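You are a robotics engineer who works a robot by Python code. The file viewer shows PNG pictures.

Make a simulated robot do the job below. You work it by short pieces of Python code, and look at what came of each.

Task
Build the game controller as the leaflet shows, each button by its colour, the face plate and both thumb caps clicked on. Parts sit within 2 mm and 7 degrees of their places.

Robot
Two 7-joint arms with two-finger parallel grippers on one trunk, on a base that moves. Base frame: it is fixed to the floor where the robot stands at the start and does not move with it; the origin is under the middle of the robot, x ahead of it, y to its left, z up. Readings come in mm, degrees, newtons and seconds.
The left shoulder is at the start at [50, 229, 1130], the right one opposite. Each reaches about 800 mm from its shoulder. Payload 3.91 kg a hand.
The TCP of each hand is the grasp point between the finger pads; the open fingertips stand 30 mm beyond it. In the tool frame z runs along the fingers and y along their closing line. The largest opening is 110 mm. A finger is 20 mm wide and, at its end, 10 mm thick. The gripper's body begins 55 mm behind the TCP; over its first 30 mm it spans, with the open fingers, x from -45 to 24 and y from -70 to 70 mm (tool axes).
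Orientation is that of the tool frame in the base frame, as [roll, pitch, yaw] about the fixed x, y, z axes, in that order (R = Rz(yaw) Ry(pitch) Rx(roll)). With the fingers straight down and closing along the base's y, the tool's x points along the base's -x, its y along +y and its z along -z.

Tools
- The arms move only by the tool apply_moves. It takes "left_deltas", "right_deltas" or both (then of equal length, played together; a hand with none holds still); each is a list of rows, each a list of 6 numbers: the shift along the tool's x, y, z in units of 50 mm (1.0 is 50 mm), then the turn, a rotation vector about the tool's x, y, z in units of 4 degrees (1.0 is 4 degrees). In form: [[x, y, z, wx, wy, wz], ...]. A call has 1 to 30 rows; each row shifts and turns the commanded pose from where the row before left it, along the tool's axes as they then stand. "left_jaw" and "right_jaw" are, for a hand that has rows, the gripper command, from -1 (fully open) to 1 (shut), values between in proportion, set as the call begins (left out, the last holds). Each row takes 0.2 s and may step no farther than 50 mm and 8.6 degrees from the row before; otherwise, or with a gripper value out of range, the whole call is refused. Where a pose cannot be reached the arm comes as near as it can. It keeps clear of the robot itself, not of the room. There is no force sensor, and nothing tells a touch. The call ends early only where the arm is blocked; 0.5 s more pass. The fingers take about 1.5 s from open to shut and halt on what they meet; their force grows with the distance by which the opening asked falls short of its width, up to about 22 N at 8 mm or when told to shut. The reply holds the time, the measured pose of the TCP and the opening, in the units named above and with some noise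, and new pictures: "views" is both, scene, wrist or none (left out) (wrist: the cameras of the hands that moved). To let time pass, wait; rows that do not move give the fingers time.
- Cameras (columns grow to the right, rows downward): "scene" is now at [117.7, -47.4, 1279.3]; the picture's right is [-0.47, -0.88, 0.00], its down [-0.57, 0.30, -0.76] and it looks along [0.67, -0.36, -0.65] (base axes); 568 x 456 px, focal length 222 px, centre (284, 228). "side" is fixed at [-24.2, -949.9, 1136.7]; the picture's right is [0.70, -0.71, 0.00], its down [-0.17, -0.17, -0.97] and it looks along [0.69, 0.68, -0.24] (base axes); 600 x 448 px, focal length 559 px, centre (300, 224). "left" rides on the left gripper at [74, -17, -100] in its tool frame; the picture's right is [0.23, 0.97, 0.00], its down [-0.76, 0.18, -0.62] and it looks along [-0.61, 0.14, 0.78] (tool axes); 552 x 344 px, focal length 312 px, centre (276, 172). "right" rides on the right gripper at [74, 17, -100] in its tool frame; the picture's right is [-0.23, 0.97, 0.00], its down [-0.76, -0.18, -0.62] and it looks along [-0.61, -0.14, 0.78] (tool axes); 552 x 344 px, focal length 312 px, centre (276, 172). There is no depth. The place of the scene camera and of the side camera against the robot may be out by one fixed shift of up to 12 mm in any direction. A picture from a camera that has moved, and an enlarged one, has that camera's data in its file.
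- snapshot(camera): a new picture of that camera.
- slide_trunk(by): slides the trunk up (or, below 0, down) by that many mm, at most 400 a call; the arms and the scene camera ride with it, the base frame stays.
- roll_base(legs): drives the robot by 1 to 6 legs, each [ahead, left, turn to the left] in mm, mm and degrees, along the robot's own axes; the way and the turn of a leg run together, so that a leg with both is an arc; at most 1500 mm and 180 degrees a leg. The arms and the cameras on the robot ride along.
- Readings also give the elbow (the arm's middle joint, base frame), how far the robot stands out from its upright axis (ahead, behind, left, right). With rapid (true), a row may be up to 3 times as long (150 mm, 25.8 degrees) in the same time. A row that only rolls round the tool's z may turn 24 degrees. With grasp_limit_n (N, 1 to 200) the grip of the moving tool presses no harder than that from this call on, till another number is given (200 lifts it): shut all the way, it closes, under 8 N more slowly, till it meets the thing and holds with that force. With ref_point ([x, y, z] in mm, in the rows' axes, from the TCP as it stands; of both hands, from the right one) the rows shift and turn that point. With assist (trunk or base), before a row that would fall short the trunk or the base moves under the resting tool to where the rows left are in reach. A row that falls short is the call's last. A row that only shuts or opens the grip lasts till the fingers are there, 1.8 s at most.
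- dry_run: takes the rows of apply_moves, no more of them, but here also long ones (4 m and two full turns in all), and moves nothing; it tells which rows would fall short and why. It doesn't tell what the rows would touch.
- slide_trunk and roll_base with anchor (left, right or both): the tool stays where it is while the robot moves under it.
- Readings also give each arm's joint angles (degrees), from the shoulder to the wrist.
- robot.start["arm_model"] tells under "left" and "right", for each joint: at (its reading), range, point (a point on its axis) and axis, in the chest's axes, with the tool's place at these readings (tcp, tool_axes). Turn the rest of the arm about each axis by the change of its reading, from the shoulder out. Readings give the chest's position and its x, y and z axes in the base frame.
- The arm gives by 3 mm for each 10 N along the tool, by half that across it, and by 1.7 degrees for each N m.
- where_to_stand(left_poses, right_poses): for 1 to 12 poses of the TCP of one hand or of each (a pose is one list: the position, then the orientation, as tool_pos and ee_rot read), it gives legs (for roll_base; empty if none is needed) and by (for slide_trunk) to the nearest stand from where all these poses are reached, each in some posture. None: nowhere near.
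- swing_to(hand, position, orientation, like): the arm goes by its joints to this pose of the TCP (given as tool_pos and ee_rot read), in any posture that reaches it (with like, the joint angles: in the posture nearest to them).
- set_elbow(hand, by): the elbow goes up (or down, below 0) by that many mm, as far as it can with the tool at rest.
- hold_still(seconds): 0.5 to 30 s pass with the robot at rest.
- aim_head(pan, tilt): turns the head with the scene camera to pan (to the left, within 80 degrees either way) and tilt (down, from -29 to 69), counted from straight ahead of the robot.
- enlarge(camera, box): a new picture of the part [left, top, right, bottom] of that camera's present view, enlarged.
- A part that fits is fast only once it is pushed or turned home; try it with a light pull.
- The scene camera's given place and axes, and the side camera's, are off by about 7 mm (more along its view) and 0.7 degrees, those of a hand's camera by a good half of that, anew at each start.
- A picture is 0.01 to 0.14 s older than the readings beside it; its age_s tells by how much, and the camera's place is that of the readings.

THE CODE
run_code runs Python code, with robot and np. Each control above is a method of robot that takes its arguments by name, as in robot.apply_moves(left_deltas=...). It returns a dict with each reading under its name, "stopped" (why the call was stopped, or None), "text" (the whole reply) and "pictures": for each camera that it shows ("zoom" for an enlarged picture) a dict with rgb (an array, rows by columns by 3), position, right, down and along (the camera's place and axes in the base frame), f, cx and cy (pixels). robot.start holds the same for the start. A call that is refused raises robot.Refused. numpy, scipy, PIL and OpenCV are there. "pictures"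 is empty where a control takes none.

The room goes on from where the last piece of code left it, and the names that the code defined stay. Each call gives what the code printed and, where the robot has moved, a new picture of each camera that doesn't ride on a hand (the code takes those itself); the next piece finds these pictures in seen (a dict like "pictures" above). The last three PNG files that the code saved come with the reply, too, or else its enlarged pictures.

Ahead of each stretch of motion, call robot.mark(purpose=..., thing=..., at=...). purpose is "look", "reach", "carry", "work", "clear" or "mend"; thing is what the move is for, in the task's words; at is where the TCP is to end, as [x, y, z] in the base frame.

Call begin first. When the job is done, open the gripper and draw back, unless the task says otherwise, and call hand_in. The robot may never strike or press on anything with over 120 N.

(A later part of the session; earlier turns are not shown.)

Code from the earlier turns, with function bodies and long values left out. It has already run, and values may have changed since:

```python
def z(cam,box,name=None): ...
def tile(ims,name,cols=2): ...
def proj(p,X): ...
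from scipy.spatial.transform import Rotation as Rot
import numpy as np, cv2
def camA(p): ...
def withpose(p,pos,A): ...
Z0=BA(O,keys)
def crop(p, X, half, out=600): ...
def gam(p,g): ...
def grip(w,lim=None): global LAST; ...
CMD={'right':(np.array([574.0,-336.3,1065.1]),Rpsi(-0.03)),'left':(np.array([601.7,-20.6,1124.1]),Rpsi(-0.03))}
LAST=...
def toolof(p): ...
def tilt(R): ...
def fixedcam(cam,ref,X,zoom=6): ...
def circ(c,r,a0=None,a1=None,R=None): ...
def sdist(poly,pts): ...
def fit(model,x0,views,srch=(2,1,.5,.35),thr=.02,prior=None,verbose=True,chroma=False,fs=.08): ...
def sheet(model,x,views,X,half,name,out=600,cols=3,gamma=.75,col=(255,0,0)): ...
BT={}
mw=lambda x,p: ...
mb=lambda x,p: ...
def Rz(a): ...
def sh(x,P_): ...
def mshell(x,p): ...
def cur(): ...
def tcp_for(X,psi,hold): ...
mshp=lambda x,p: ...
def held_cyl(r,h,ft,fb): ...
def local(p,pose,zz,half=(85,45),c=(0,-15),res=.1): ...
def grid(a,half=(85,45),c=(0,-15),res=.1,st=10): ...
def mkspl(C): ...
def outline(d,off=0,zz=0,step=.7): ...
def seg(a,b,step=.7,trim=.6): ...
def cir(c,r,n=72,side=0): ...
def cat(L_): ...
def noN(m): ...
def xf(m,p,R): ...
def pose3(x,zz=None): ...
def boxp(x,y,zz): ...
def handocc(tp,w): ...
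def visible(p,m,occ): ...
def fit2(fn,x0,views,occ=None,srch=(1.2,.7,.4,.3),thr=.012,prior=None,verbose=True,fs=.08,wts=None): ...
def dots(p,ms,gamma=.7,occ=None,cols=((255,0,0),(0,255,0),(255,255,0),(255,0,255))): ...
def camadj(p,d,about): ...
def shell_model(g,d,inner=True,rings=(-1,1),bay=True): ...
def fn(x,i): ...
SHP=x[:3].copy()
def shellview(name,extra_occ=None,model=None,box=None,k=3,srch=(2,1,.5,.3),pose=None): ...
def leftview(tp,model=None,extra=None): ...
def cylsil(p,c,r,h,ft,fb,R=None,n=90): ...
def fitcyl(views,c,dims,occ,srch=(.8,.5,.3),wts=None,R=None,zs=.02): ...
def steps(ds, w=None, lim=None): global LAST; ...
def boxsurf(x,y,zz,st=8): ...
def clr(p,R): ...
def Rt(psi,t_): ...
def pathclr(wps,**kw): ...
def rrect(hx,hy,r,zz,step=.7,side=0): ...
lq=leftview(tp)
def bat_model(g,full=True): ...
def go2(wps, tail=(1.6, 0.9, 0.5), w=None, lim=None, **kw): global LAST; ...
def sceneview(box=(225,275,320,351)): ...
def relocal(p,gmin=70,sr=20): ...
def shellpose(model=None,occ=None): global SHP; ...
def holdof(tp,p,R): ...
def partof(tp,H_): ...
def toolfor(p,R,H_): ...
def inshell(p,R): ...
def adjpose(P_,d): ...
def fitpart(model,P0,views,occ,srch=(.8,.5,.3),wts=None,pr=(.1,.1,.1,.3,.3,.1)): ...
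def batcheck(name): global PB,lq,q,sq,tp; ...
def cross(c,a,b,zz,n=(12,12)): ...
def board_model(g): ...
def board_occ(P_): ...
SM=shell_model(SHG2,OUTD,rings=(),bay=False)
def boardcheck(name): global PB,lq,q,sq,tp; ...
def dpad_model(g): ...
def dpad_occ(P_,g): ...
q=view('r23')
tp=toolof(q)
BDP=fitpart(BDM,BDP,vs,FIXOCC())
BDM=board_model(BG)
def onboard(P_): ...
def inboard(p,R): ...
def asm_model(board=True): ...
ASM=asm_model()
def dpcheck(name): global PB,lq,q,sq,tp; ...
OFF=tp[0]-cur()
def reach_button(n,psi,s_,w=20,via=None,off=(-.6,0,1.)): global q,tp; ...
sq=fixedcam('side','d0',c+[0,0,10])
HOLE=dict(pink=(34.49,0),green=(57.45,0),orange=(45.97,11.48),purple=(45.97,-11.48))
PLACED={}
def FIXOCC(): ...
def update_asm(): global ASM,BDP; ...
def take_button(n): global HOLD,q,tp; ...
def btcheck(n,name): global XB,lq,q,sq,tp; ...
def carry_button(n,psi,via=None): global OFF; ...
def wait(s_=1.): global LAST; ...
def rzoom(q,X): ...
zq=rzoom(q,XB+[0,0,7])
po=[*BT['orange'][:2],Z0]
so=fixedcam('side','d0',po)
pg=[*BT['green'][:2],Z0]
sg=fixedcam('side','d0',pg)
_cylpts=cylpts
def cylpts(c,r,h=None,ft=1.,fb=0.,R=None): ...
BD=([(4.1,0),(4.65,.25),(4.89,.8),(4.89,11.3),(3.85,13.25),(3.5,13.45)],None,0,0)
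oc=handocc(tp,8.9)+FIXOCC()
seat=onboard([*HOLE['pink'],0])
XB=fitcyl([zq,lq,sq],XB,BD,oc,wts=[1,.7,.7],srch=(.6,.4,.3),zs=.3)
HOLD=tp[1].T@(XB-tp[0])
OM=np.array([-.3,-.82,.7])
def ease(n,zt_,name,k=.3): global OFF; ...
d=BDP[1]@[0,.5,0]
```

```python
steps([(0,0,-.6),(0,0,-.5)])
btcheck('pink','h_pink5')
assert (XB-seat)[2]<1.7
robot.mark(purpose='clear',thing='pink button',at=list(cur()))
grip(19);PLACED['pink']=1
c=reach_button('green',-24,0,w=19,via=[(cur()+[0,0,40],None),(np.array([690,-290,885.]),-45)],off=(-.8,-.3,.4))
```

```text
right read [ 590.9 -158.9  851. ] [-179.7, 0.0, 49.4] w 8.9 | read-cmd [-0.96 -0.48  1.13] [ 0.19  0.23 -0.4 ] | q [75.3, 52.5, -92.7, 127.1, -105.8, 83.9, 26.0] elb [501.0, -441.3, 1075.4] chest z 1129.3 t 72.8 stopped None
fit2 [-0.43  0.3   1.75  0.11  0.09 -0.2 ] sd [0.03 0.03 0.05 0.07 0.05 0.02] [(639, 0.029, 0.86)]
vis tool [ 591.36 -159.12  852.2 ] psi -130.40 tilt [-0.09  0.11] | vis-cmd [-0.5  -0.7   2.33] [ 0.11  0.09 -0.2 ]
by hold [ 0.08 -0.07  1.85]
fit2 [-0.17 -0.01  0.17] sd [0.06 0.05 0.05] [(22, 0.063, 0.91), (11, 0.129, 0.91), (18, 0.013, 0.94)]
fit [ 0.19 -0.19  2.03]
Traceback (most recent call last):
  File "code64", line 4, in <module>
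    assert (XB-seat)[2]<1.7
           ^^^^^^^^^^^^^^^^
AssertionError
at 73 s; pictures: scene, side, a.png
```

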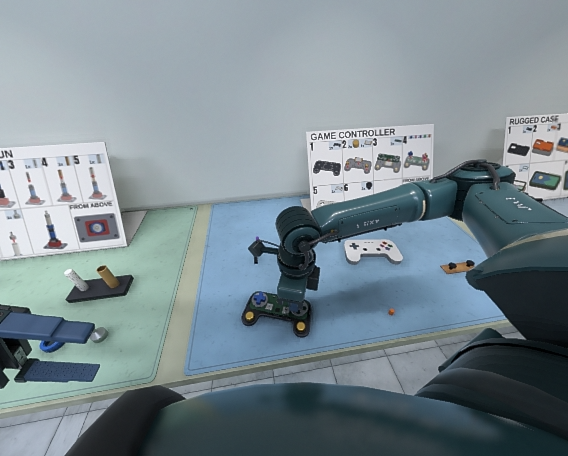

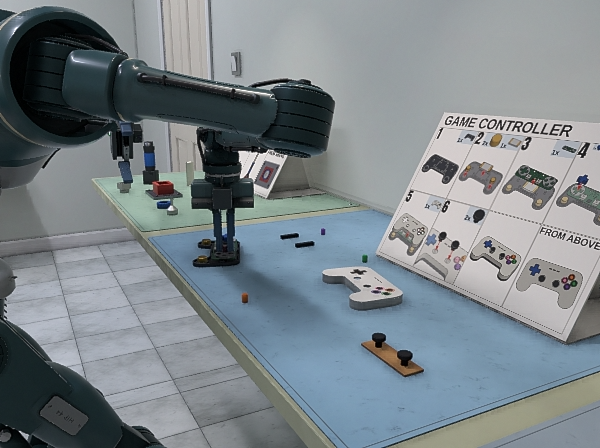

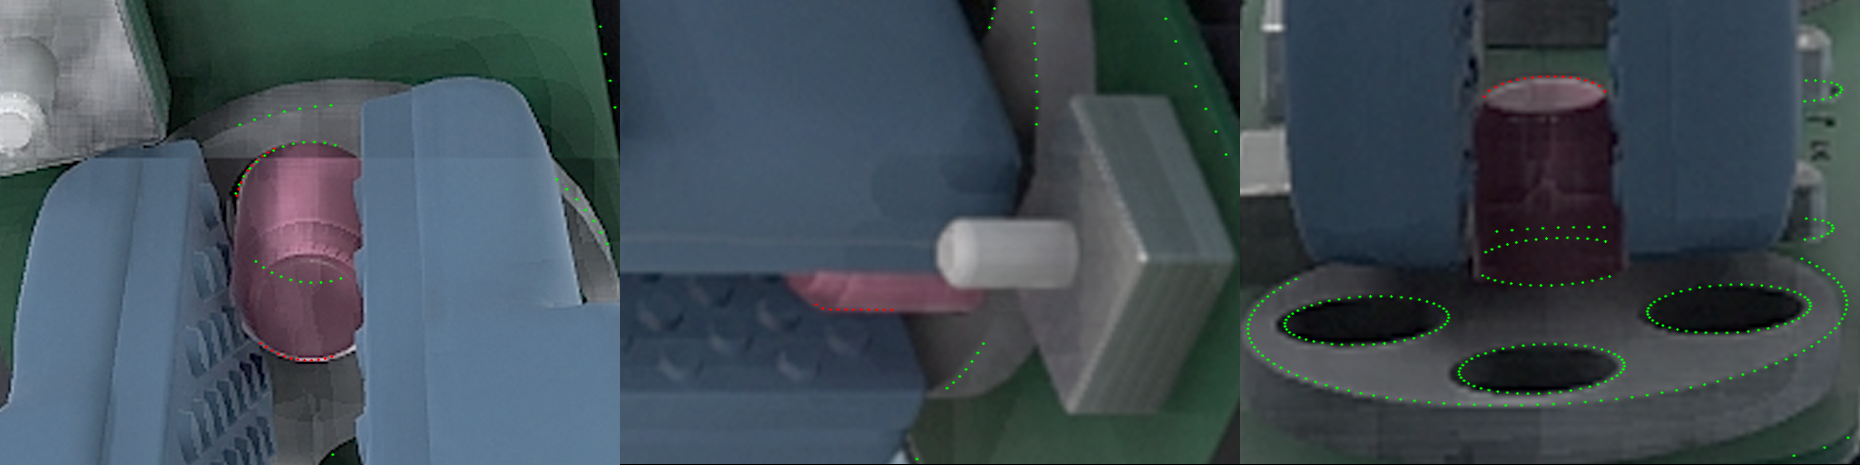

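```python
steps([(0,0,1.0),(0,0,1.0)])
robot.mark(purpose='clear',thing='pink button',at=list(cur()))
grip(19);PLACED['pink']=1
q=shellview('h_pink6',None,model=ASM);tp=toolof(q);lq=leftview(tp,model=ASM);sq=fixedcam('side','d0',seat)
PLACED={};oc=handocc(tp,19)+FIXOCC();PLACED['pink']=1
XB=fitcyl([q,lq,sq],seat+BDP[1]@[0,-.3,0],BD,oc,wts=[1,.7,.7],srch=(1,.6,.4,.3),zs=.1);print('fit',BDP[1].T@(XB-seat))
tile([dots(crop(p,XB+[0,0,4],(20,15),620),[cylsil(p,XB,*BD),xf(ASM,*pose3(SHP))],.7,oc) for p in(q,lq,sq)],'a.png',3)
```

```text
right read [ 591.  -158.9  851.1] [-179.6, 0.0, 49.4] w 8.9 | read-cmd [-0.86 -0.48 -0.77] [ 0.26  0.3  -0.4 ] | q [75.3, 52.5, -92.7, 127.1, -105.7, 84.0, 26.0] elb [501.0, -441.3, 1075.4] chest z 1129.2 t 73.4 stopped None
right read [ 590.9 -158.9  851.2] [-179.6, 0.1, 49.4] w 18.9 | read-cmd [-0.96 -0.48 -0.67] [ 0.18  0.37 -0.4 ] | q [75.3, 52.5, -92.6, 127.1, -105.6, 84.0, 26.0] elb [501.0, -441.3, 1075.4] chest z 1129.2 t 74.0 stopped None
fit2 [-0.36  0.4  -0.11  0.06  0.29 -0.16] sd [0.03 0.03 0.05 0.06 0.05 0.02] [(648, 0.038, 0.82)]
vis tool [ 591.54 -158.99  852.33] psi -130.36 tilt [-0.29  0.06] | vis-cmd [-0.31 -0.57  0.46] [ 0.06  0.29 -0.16]
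fit2 [-0.2  -0.05  0.25] sd [0.04 0.04 0.04] [(55, 0.06, 0.73), (17, 0.095, 0.94), (58, 0.052, 0.84)]
fit [ 0.17 -0.41  0.25]
at 74 s; pictures: scene, side, a.png
```

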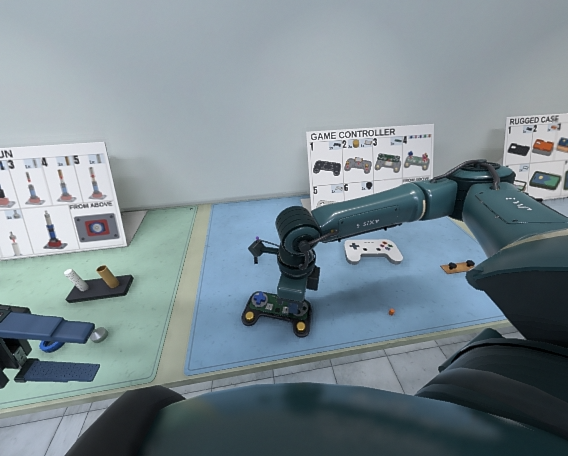

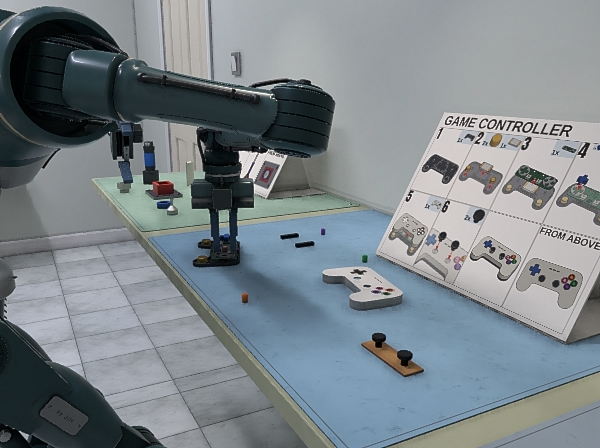

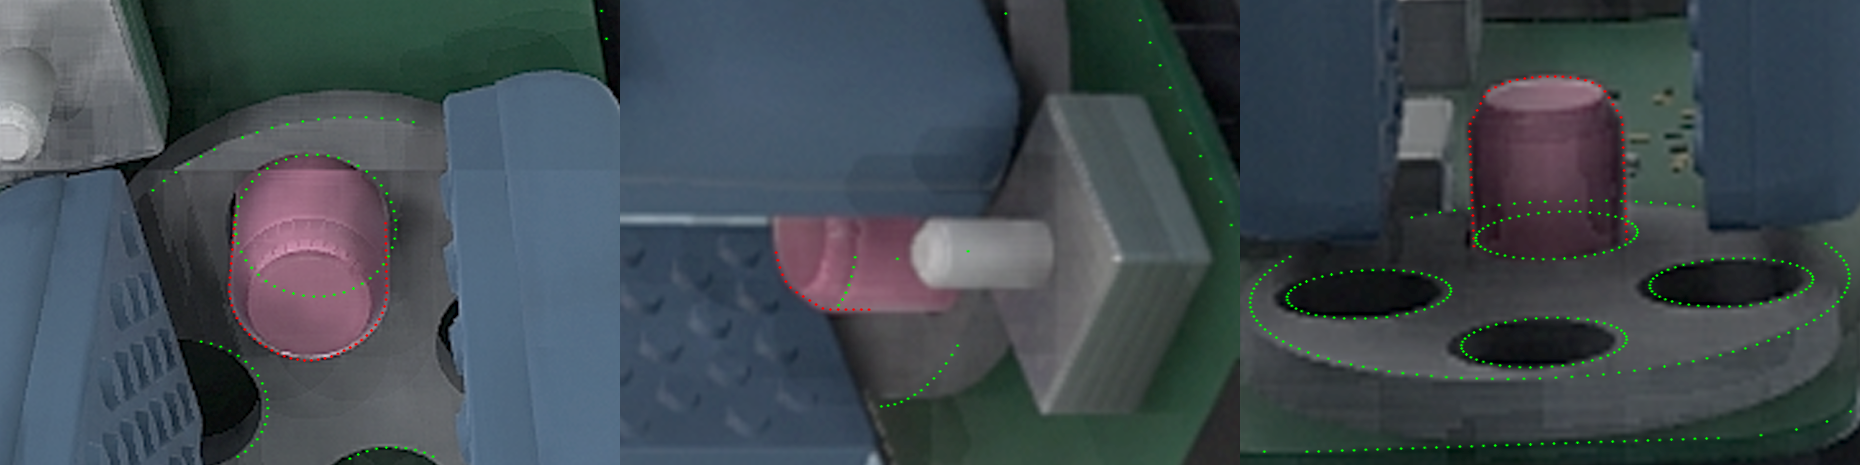

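```python
OM=np.array([-.42,-.78,.6])
c=reach_button('green',-24,0,w=19,via=[(cur()+[0,0,40],None),(np.array([690,-290,885.]),-45)],off=(-.8,-.3,.4))
```

```text
[(239, 27), (248, 49), (241, 58), (223, 57), (207, 57), (192, 56), (178, 55), (166, 55), (156, 54), (147, 53), (139, 53), (131, 52), (117, 51), (90, 50), (60, 48), (36, 31), (27, 12), (26, 6)]
19 rows right read [ 759.9 -356.4  839.6] [179.9, 0.0, 155.7] w 18.9 | read-cmd [-0.9  -0.65 -0.46] [ 0.09 -0.04 -0.3 ] | q [77.0, 56.8, -89.6, 80.2, -95.4, 78.5, -131.9] elb [482.5, -456.3, 1091.6] chest z 1132.5 t 78.3 stopped None
loc: n 49 med 0.064 inl 0.84 sd [0.22 0.19 0.21 0.06 0.1  0.02]
vis tool [ 758.85 -356.5   841.37] psi -24.24 tilt [ 0.1  -0.01] | vis-cmd [-1.95 -0.75  1.31] [-0.01 -0.1  -0.24] | vis-read [-1.05 -0.1   1.77] [-0.1  -0.06  0.06]
fit2 [0.11 0.24 0.04] sd [0.04 0.03 0.04] [(90, 0.07, 0.81), (24, 0.024, 0.83)]
moved [0.11 0.24 0.04] in tool [-0.79  1.13 37.77]
at 78 s; pictures: scene, side, b.png
```

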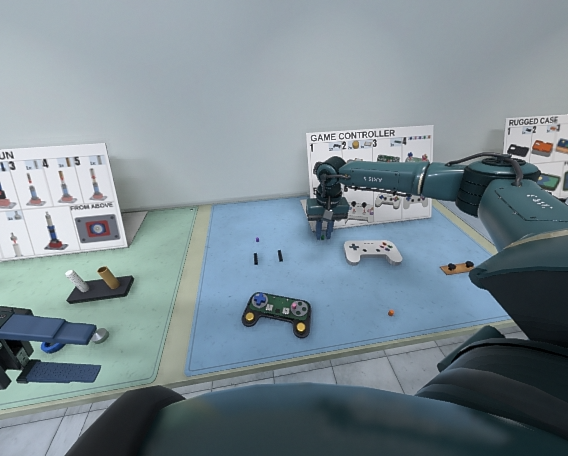

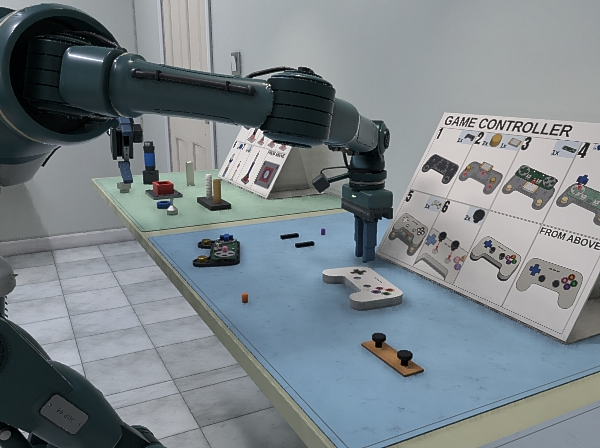

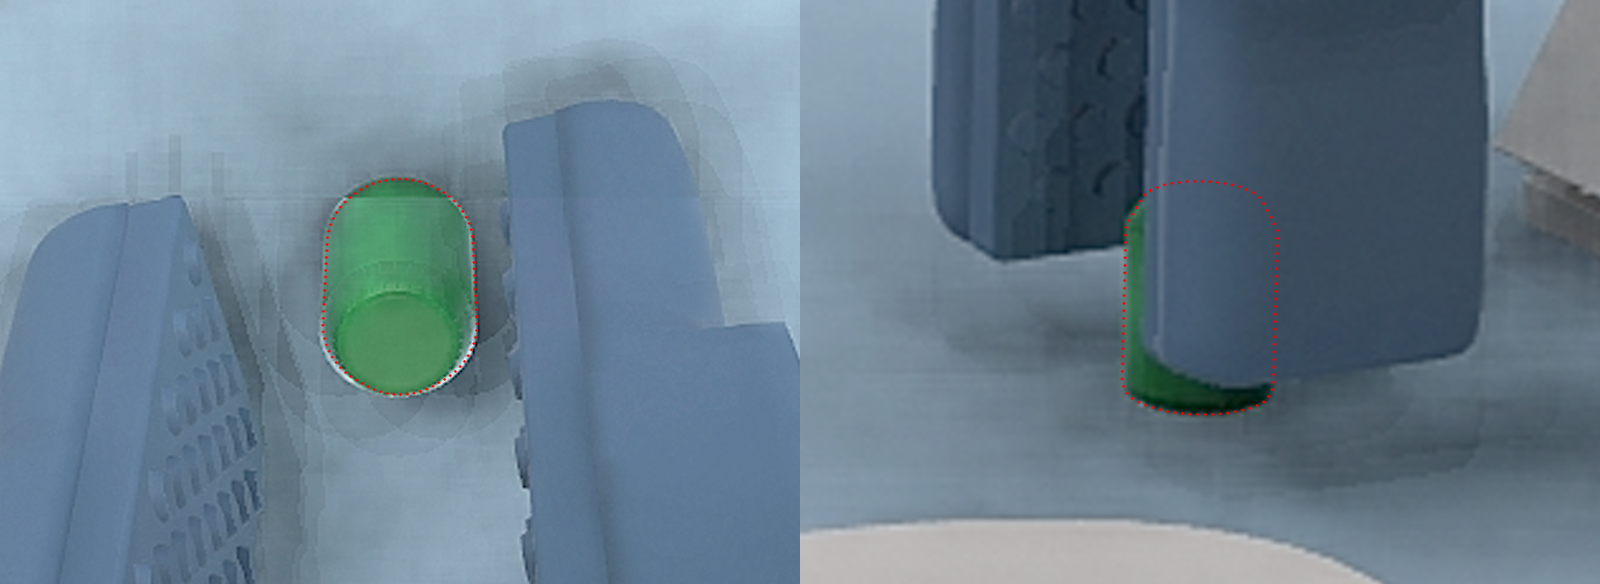

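```python
d=tp[1]@[0,.75,1.0]
steps([tuple(d*.6),tuple(d*.4)])
take_button('green');vs=update_asm()
PLACED={};print('pink',BDP[1].T@(fitcyl(vs,onboard([*HOLE['pink'],0]),BD,FIXOCC(),zs=.1)-onboard([*HOLE['pink'],0])));PLACED={'pink':1}
carry_button('green',-130.2,via=[(cur()+[0,0,30],None),(cur()+[-45,50,56],-36)])
```

```text
right read [ 759.9 -356.3  836.5] [179.9, 0.0, 155.7] w 18.9 | read-cmd [-1.21 -1.23 -2.56] [ 0.09 -0.04 -0.3 ] | q [76.9, 56.6, -89.6, 80.1, -95.4, 78.4, -131.8] elb [484.8, -461.1, 1090.1] chest z 1132.5 t 78.7 stopped None
right read [ 759.9 -356.5  836.3] [179.9, 0.0, 155.7] w 9.3 | read-cmd [-1.21 -1.43 -2.76] [ 0.09 -0.04 -0.3 ] | q [76.9, 56.6, -89.6, 80.1, -95.4, 78.3, -131.8] elb [484.8, -461.1, 1090.1] chest z 1132.5 t 80.1 stopped None
loc: n 49 med 0.051 inl 0.80 sd [0.18 0.16 0.18 0.05 0.08 0.02]
vis tool [ 759.47 -355.78  840.  ] psi -24.22 tilt [0.03 0.07] | vis-cmd [-1.64 -0.71  0.94] [ 0.07 -0.03 -0.22] | vis-read [-0.43  0.72  3.7 ] [-0.02  0.01  0.08]
fit2 [-0.22 -0.02  0.44] sd [0.05 0.04 0.04] [(35, 0.044, 0.91), (23, 0.037, 0.91)]
hold [-0.41 -0.26 36.  ] 0.4405386584342068
loc: n 296 med 0.052 inl 0.87 sd [0.09 0.11 0.08 0.01 0.01 0.01]
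loc: n 258 med 0.041 inl 0.90 sd [0.04 0.03 0.05 0.   0.   0.  ]
fit2 [ 613.92 -132.01  -40.11] sd [0.01 0.01 0.01] [(1390, 0.04, 0.95), (1133, 0.036, 0.96), (1116, 0.078, 0.77)]
shell moved by [-0.  0. -0.]
fit2 [-0.47  0.06 -0.   -0.02 -0.03 -0.38] sd [0.01 0.01 0.01 0.02 0.02 0.01] [(671, 0.055, 0.82), (531, 0.042, 0.92), (582, 0.039, 0.81)]
board [-0.09 -0.24 11.59] [ 0.1   0.01 -0.54]
fit2 [ 0.09 -0.15  0.25] sd [0.02 0.04 0.03] [(54, 0.167, 0.37), (47, 0.025, 0.89), (58, 0.109, 0.53)]
pink [0.05 0.17 0.25]
[(27, 14), (41, 34), (73, 50), (105, 61), (116, 61), (127, 61), (136, 60), (144, 60), (154, 60), (165, 59), (178, 59), (193, 59), (210, 58), (227, 58), (244, 58), (249, 48), (241, 29), (238, 23)]
21 rows right read [ 577.5 -174.4  856.3] [-179.9, 0.2, 49.9] w 9.3 | read-cmd [ 0.26  0.05 -0.54] [-0.09  0.21  0.1 ] | q [76.5, 56.6, -93.7, 130.8, -105.4, 83.7, 25.3] elb [481.6, -457.6, 1084.5] chest z 1129.3 t 84.6 stopped None
fit2 [-0.11  0.25 -0.19 -0.09 -0.07  0.04] sd [0.03 0.03 0.05 0.06 0.04 0.02] [(720, 0.038, 0.97)]
vis tool [ 576.67 -174.93  857.25] psi -130.16 tilt [ 0.07 -0.09] | vis-cmd [-0.57 -0.48  0.41] [-0.09 -0.07  0.04]
by hold [-0.11 -0.24  6.11]
fit2 [-0.01  0.04 -0.1 ] sd [0.04 0.04 0.04] [(34, 0.034, 0.85), (33, 0.13, 0.67), (50, 0.119, 0.52)]
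fit [-0.14 -0.27  6.01]
at 85 s; pictures: scene, side, b.png, a.png
```

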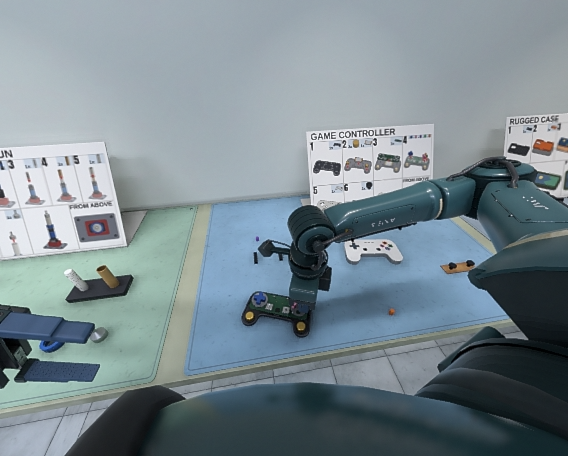

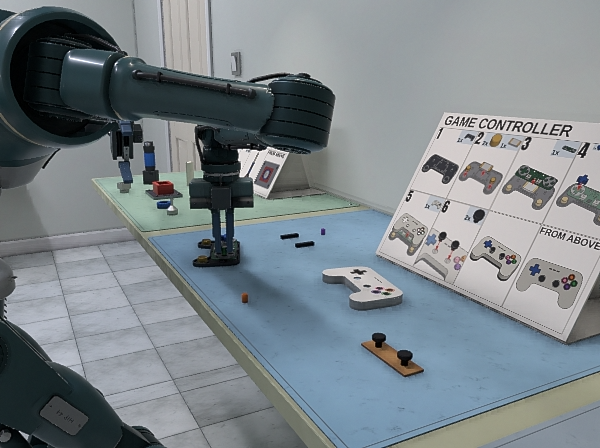

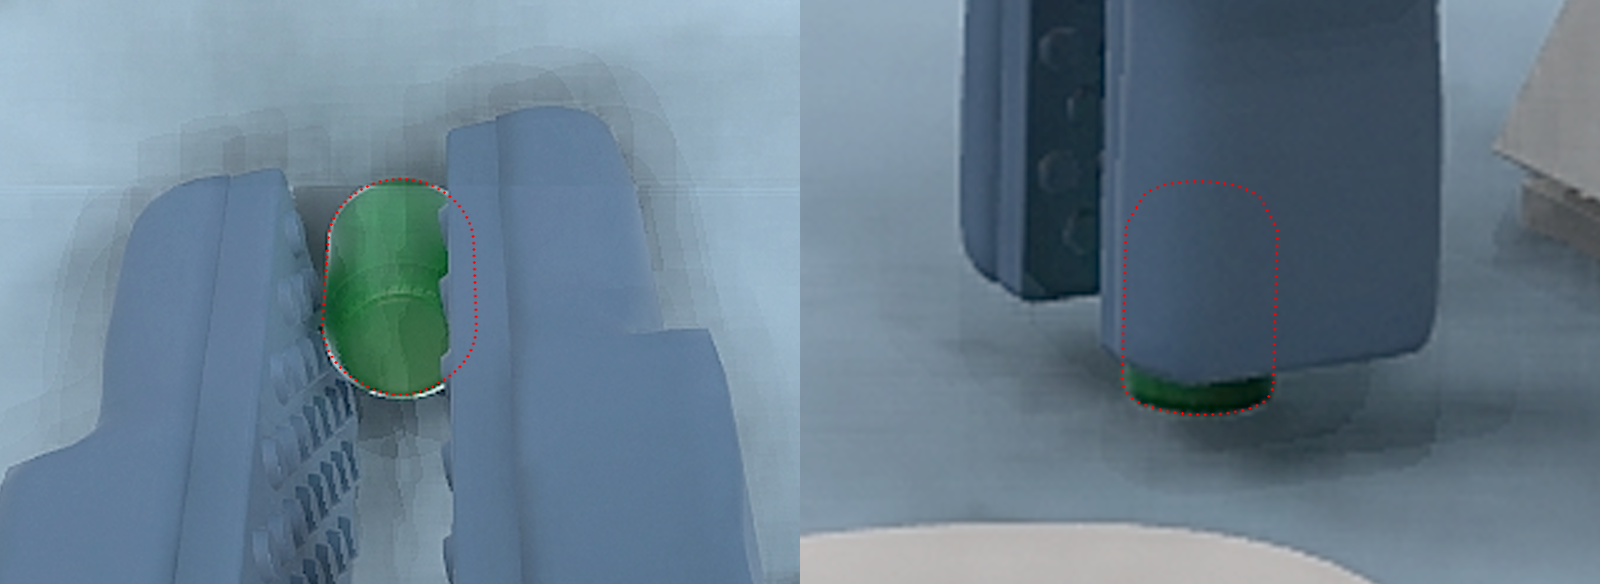

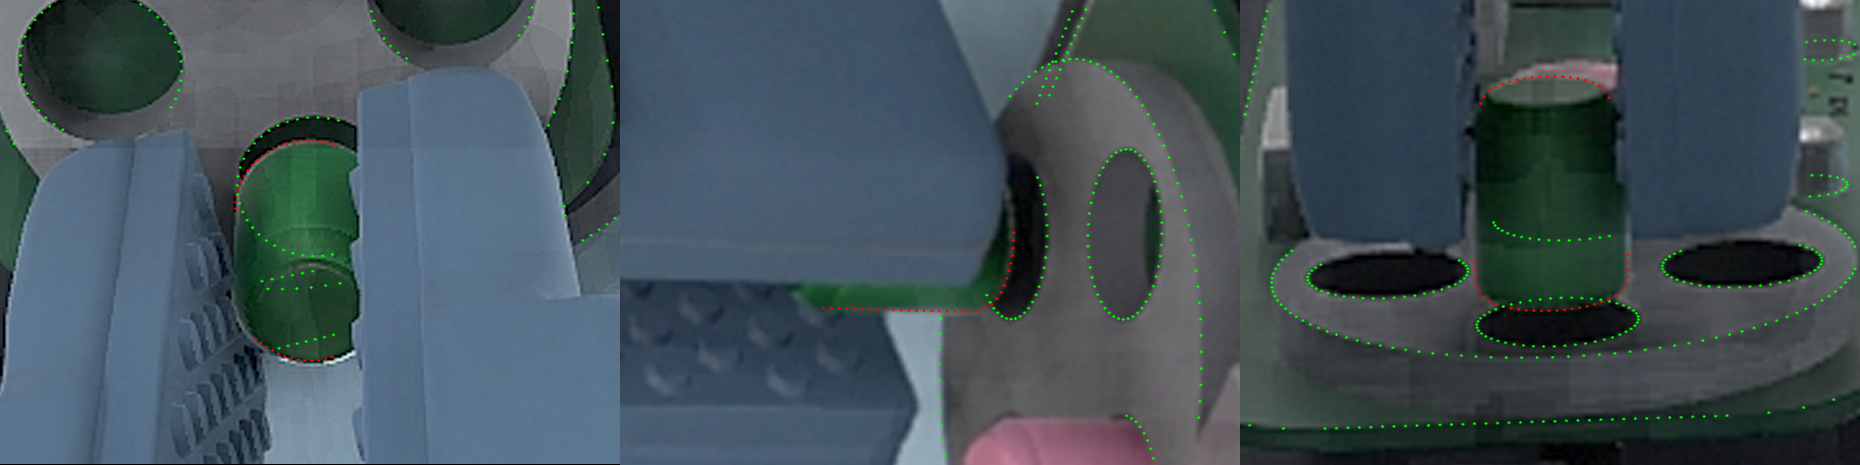

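```python
def insert(n,bias=(0,0)):
    global HOLD
    HOLD=tp[1].T@(XB-tp[0]);seat=onboard([*HOLE[n],0]);H0=HOLE[n]
    OFF_=tp[0]-cur();e=onboard([H0[0]+bias[0],H0[1]+bias[1],2.6])-XB+(OFF_-OM)*.9;print('step',e)
    steps([(e[0],e[1],e[2]*.15),(0,0,e[2]*.3),(0,0,e[2]*.3),(0,0,e[2]*.25)]);btcheck(n,'i_'+n)
    o=BDP[1].T@(XB-seat)
    if o[2]>3.35:print('not entered');return False
    d=BDP[1]@[np.clip(bias[0]-o[0],-.5,.5)*.7,np.clip(bias[1]-o[1],-.5,.5)*.7,0];dz=.35-o[2]
    steps([(d[0],d[1],dz*.4),(0,0,dz*.35),(0,0,dz*.25)]);btcheck(n,'j_'+n)
    return (XB-seat)[2]<1.1
ok=insert('green',(0,.25));print(ok)
```

```text
step [ 0.18 -0.18 -3.58]
right read [ 576.8 -175.4  851.6] [-180.0, 0.2, 49.9] w 9.3 | read-cmd [-0.62 -0.77 -1.66] [-0.15  0.13  0.1 ] | q [76.2, 56.8, -93.9, 130.5, -105.8, 83.4, 24.9] elb [480.2, -453.7, 1079.9] chest z 1129.3 t 85.9 stopped None
fit2 [ 0.25 -0.82  0.72 -0.5  -0.08  0.08] sd [0.03 0.03 0.06 0.07 0.04 0.02] [(704, 0.065, 0.73)]
vis tool [ 577.2  -175.97  854.58] psi -130.12 tilt [ 0.08 -0.5 ] | vis-cmd [-0.21 -1.34  1.32] [-0.5  -0.08  0.08]
by hold [0.5  0.98 3.34]
fit2 [ 0.01 -0.03 -0.06] sd [0.04 0.05 0.08] [(34, 0.032, 0.88), (32, 0.158, 0.5), (44, 0.282, 0.3)]
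fit [0.51 1.01 3.29]
right read [ 576.9 -173.4  849.9] [-180.0, 0.2, 49.9] w 9.3 | read-cmd [-0.48  0.73 -0.43] [-0.15  0.13  0.1 ] | q [75.9, 56.4, -94.1, 130.3, -106.2, 83.3, 25.2] elb [482.6, -455.9, 1081.1] chest z 1129.3 t 86.5 stopped None
fit2 [-0.03 -0.03  1.54 -0.48 -0.29 -0.1 ] sd [0.03 0.02 0.07 0.07 0.04 0.03] [(683, 0.069, 0.74)]
vis tool [ 576.77 -174.69  852.47] psi -130.30 tilt [ 0.29 -0.48] | vis-cmd [-0.61 -0.56  2.14] [-0.48 -0.29 -0.1 ]
by hold [-0.29 -0.09  1.23]
fit2 [ 0.25 -0.5   0.47] sd [0.05 0.12 0.05] [(14, 0.073, 0.86), (20, 0.074, 0.6), (23, 0.053, 0.61)]
fit [-0.07  0.43  1.7 ]
False
at 87 s; pictures: scene, side, a.png
```

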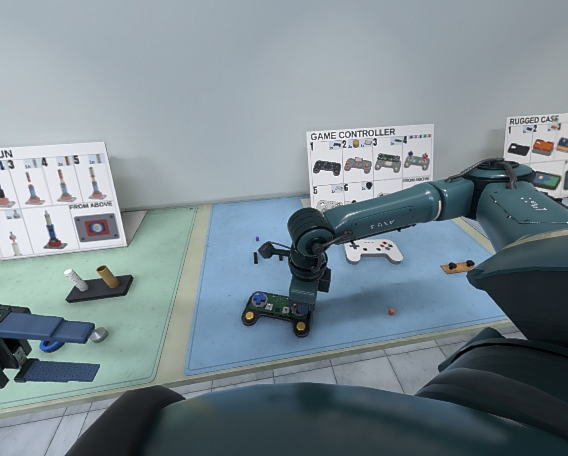

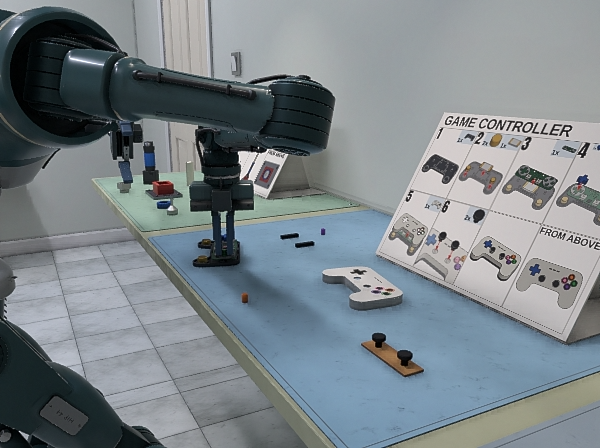

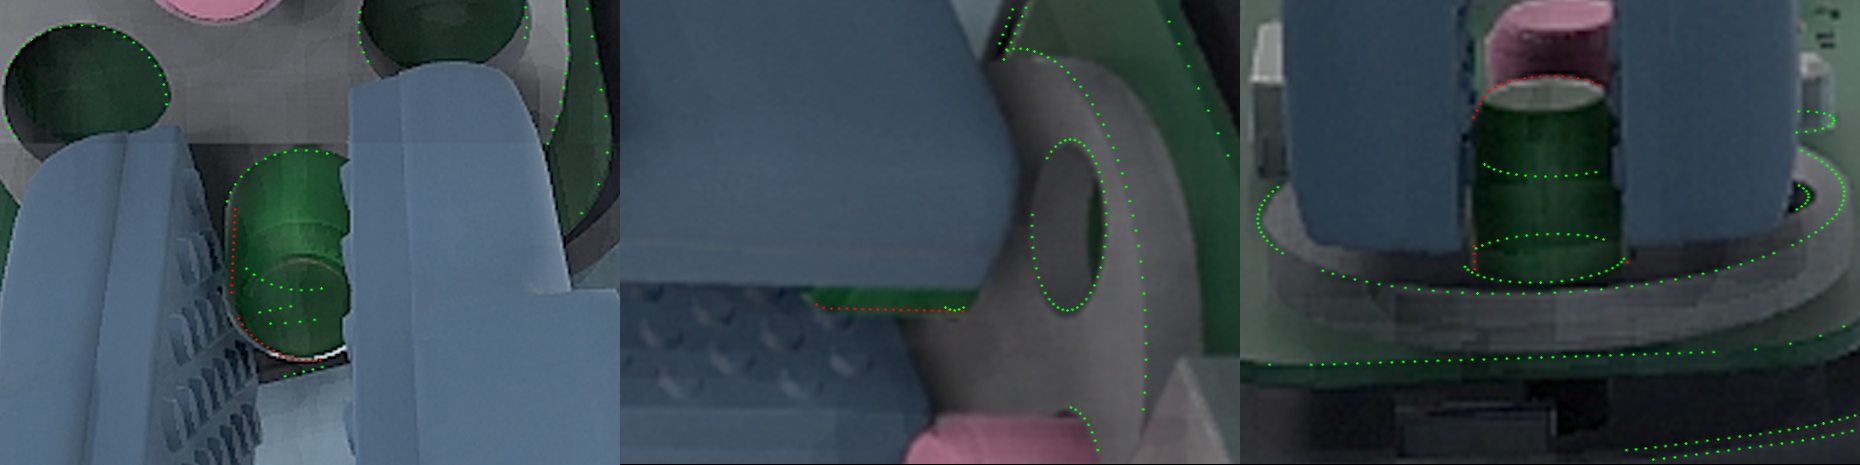

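```python
def joint(q,lq,sq,part=None,hb=(),verbose=True,srch=(1,.6,.4,.3)):
    # part: (function view -> edge model in world, centre). Unknown: hand cam 6, left cam 6, shell 3, board 6, part 3
    global SHP,BDP,ASM
    w=LAST['right_gripper_width'];tp=toolof(q);ab=tp[0]+[0,0,-30];vs=[q,lq,sq];S0_=SHP.copy();B0_=BDP
    pm=[part(p) for p in vs] if part else None
    def fn(x,i):
        p=camadj(q,x[:6],ab) if i==0 else camadj(lq,x[6:12],lq['position']) if i==1 else sq
        L_=[xf(SM,*pose3(S0_+x[12:15])),xf(BDM,*adjpose(B0_,x[15:21]))]
        if pm:L_.append((pm[i][0]+x[21:24],pm[i][1],pm[i][2]))
        return p,cat(L_)
    oc=handocc(tp,w)+FIXOCC()+list(hb)
    cR=CMD['right'][1];r0=np.degrees(Rot.from_matrix(tp[1]@cR.T).as_rotvec())
    x=fit2(fn,np.zeros(24),vs,occ=oc,srch=srch,wts=[1,.8,.7],verbose=False,prior=lambda x:np.r_[x[:3]*.05,(x[3:6]+r0)*1.,x[6:9]*.3,x[9:12]*3,x[12:15]*[.5,.5,.7],x[15:21]*[.1,.1,1,1,1,.1],x[21:]*.05])
    SHP=S0_+x[12:15];BDP=adjpose(B0_,x[15:21]);ASM=asm_model()
    if verbose:print('shell d',x[12:15],'board',*inshell(*BDP))
    return fn(x,0)[0],fn(x,1)[0],x[21:]
def btcheck(n,name,fresh=True):
    global q,tp,lq,sq,XB
    hb=[cylpts(HOLD,4.6,-13.2,0,0)];w=LAST['right_gripper_width']
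    if fresh:
        q=shellview(name,[cylpts(HOLD,5.4,-13.7,0,0)],model=ASM);tp=toolof(q);XB=tp[0]+tp[1]@HOLD
        lq=leftview(tp,model=ASM,extra=[b@tp[1].T+tp[0] for b in hb]);sq=fixedcam('side','d0',XB)
    for it in range(2):
        XB=tp[0]+tp[1]@HOLD;X0_=XB.copy()
        q,lq,d=joint(q,lq,sq,lambda p:cylsil(p,X0_,*BD),[cylpts(X0_+[0,0,.5],4.3,12.3,0,0)],verbose=it==1);tp=toolof(q)
    XB=X0_+d;seat=onboard([*HOLE[n],0]);oc=handocc(tp,w)+FIXOCC()
    print('offset',tp[0]-cur(),'tilt',tilt(tp[1]),'tips',tp[0][2]-30-Z0,'| by hold',BDP[1].T@(tp[0]+tp[1]@HOLD-seat),'fit',BDP[1].T@(XB-seat))
    tile([dots(crop(p,XB+[0,0,4],(20,15),620),[cylsil(p,XB,*BD),xf(ASM,*pose3(SHP))],.7,oc) for p in(q,lq,sq)]+[dots(crop(p,sh(SHP,[15,-10,10]),hf,620),[xf(ASM,*pose3(SHP))],.7,oc) for p,hf in((q,(70,52)),(lq,(80,60)),(sq,(45,33)))],'a.png',3)
btcheck('green','j_green',fresh=False)
```

```text
shell d [0. 0. 0.] board [-0.28 -0.17 11.54] [ 0.11 -0.01 -0.09]
offset [ 0.   -0.65  2.16] tilt [ 0.07 -0.09] tips 18.927168183860203 | by hold [-0.33 -0.34  1.28] fit [-0.03 -0.06  1.61]
at 87 s; pictures: a.png
```

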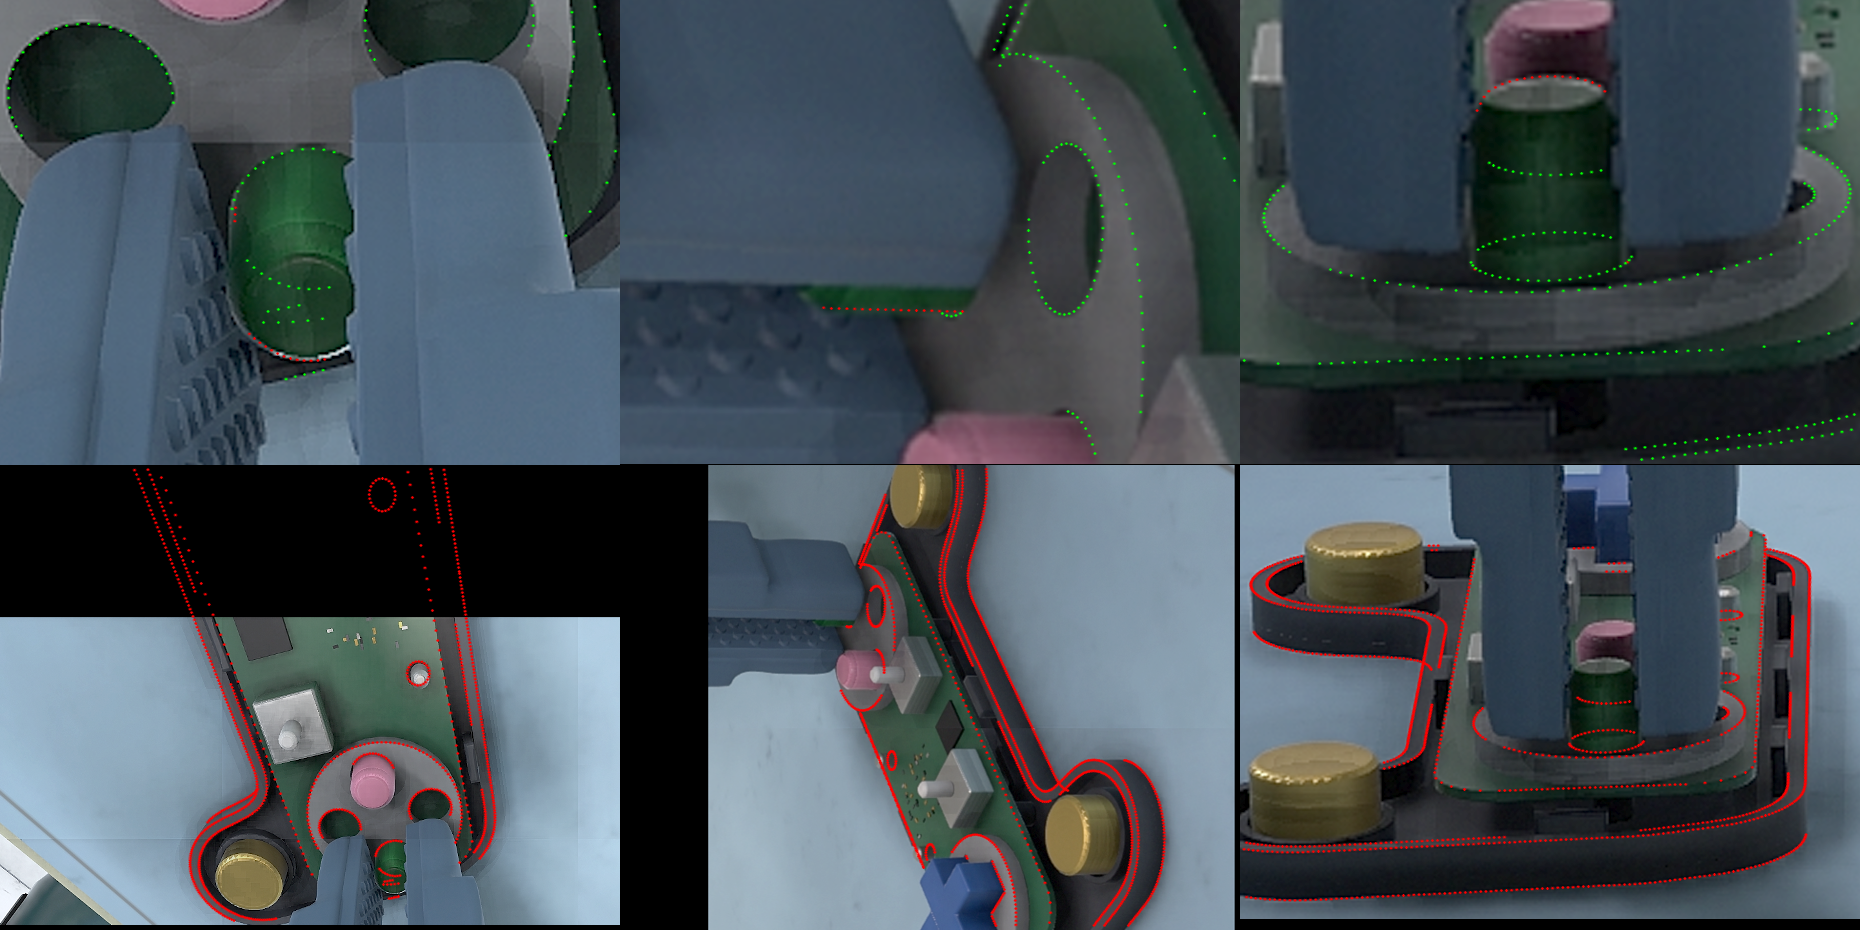

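```python
steps([(0,0,-.35),(0,0,-.35)])
btcheck('green','k_green')
robot.mark(purpose='clear',thing='green button',at=list(cur()))
grip(19)
def placedcheck(n):
    global q,tp,lq,sq,XB
    seat=onboard([*HOLE[n],0]);q=shellview('d_'+n,[],model=ASM);tp=toolof(q);lq=leftview(tp,model=ASM);sq=fixedcam('side','d0',seat)
    q,lq,d=joint(q,lq,sq,lambda p:cylsil(p,seat+[0,0,.2],*BD),[cylpts(seat+[0,0,.5],4.3,12.3,0,0)]);tp=toolof(q);XB=seat+[0,0,.2]+d
    print(n,'placed',BDP[1].T@(XB-onboard([*HOLE[n],0])));oc=handocc(tp,LAST['right_gripper_width'])+FIXOCC()
    tile([dots(crop(p,XB+[0,0,4],(20,15),620),[cylsil(p,XB,*BD),xf(ASM,*pose3(SHP))],.7,oc) for p in(q,lq,sq)],'b.png',3);PLACED[n]=1
placedcheck('green')
```

```text
right read [ 577.8 -174.4  850.2] [-180.0, 0.2, 49.9] w 9.3 | read-cmd [ 0.42 -0.27  0.57] [-0.15  0.13  0.1 ] | q [75.7, 56.4, -94.1, 130.2, -106.3, 83.2, 25.1] elb [482.6, -455.9, 1081.1] chest z 1129.3 t 87.0 stopped None
fit2 [ 0.7  -0.03  1.   -0.13 -0.04  0.04] sd [0.03 0.02 0.05 0.06 0.04 0.02] [(695, 0.033, 0.95)]
vis tool [ 577.64 -174.88  851.23] psi -130.16 tilt [ 0.04 -0.13] | vis-cmd [ 0.26 -0.75  1.6 ] [-0.13 -0.04  0.04]
shell d [0. 0. 0.] board [-0.29 -0.17 11.55] [ 0.15  0.   -0.08]
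offset [ 0.24 -0.75  1.61] tilt [ 0.05 -0.12] tips 17.67255426266172 | by hold [-0.38 -0.09  0.02] fit [-0.17 -0.04  0.43]
right read [ 577.8 -174.3  850.2] [-180.0, 0.2, 49.9] w 19.1 | read-cmd [ 0.42 -0.17  0.57] [-0.15  0.13  0.1 ] | q [75.7, 56.4, -94.1, 130.2, -106.3, 83.2, 25.1] elb [482.6, -455.9, 1081.1] chest z 1129.3 t 87.6 stopped None
fit2 [ 0.67  0.01  0.98 -0.08 -0.07  0.04] sd [0.02 0.02 0.05 0.06 0.04 0.02] [(731, 0.035, 0.91)]
vis tool [ 577.6  -174.86  851.21] psi -130.16 tilt [ 0.07 -0.08] | vis-cmd [ 0.22 -0.73  1.58] [-0.08 -0.07  0.04]
shell d [-0.   -0.01 -0.01] board [-0.27 -0.15 11.54] [ 0.16 -0.   -0.09]
green placed [-0.09 -0.08  0.35]
at 88 s; pictures: scene, side, a.png, b.png
```

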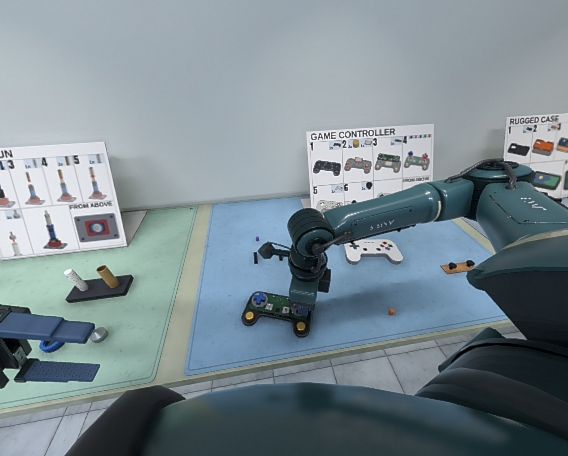

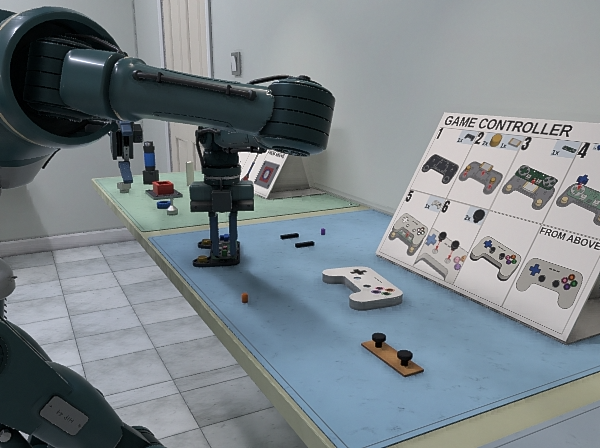

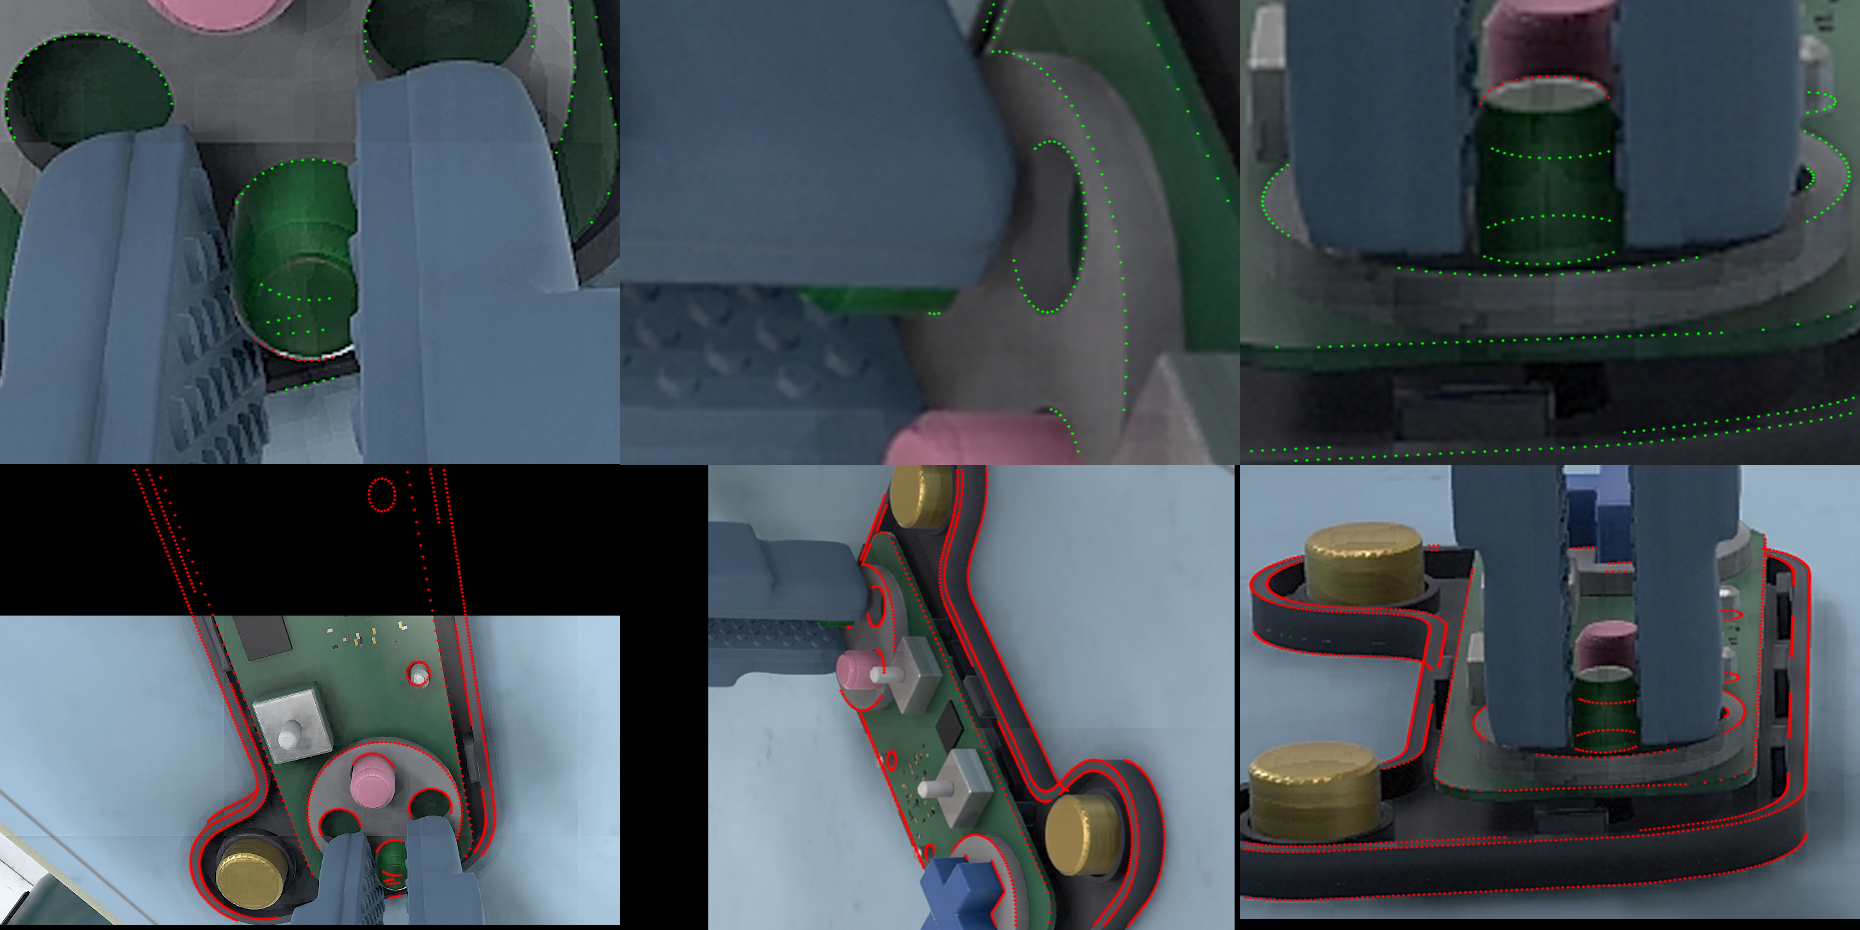

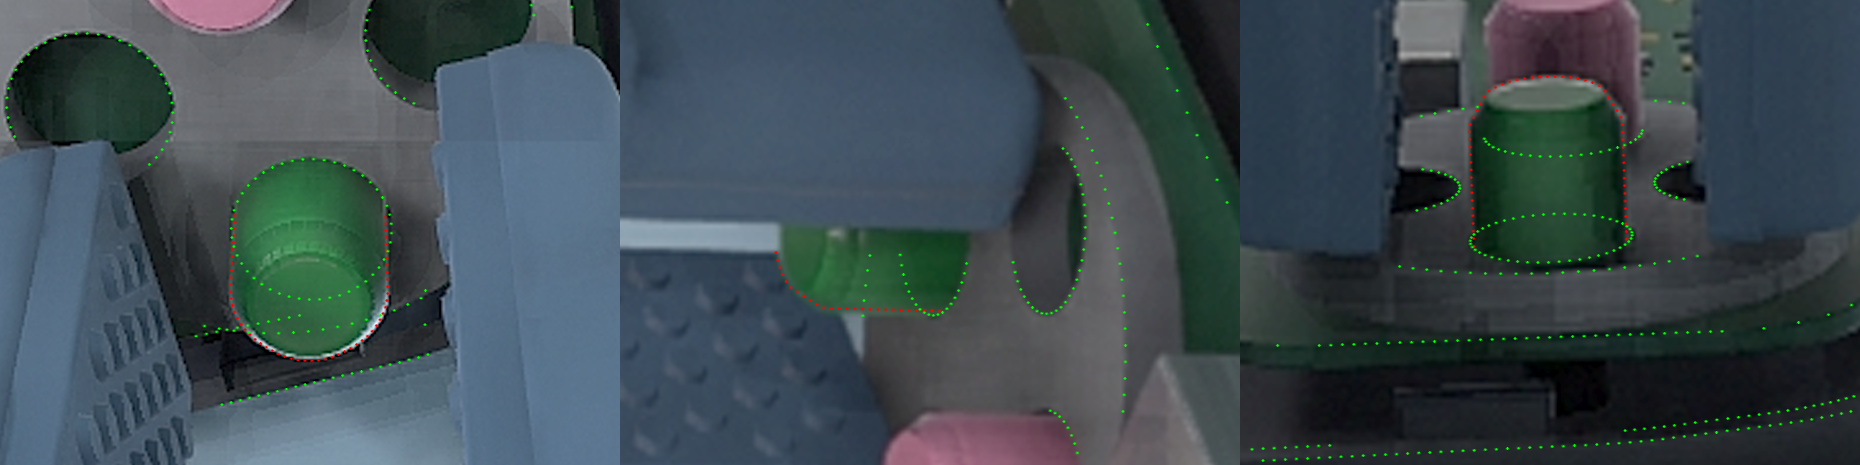

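```python
OM=np.array([-.3,-.78,.9])
c=reach_button('purple',-40,-5.7,w=19,via=[(cur()+[0,0,42],None)],off=(-1.2,-.4,.8))
```

```text
[(239, 24), (248, 46), (241, 57), (219, 56), (199, 55), (184, 54), (175, 53), (172, 52), (174, 51), (172, 50), (160, 49), (141, 48), (125, 47), (115, 31), (110, 12), (109, 6)]
17 rows right read [ 845.3 -170.5  839.1] [-179.9, 0.2, 139.8] w 19.1 | read-cmd [ 0.95 -0.59 -0.56] [-0.21 -0.09 -0.2 ] | q [80.1, 24.0, -91.2, 57.4, -95.1, 80.9, -106.1] elb [588.5, -316.1, 1077.6] chest z 1131.0 t 91.5 stopped None
loc: n 50 med 0.045 inl 0.89 sd [0.11 0.13 0.13 0.05 0.04 0.01]
vis tool [ 844.5  -170.26  841.48] psi -40.16 tilt [ 0.04 -0.15] | vis-cmd [ 0.15 -0.35  1.82] [-0.15 -0.04 -0.16] | vis-read [-0.8   0.24  2.38] [0.06 0.05 0.04]
fit2 [-0.1   0.09  0.2 ] sd [0.03 0.03 0.04] [(90, 0.066, 0.78), (27, 0.033, 0.85)]
moved [-0.1   0.09  0.2 ] in tool [-4.48 -0.84 37.73]
at 91 s; pictures: scene, side, b.png
```

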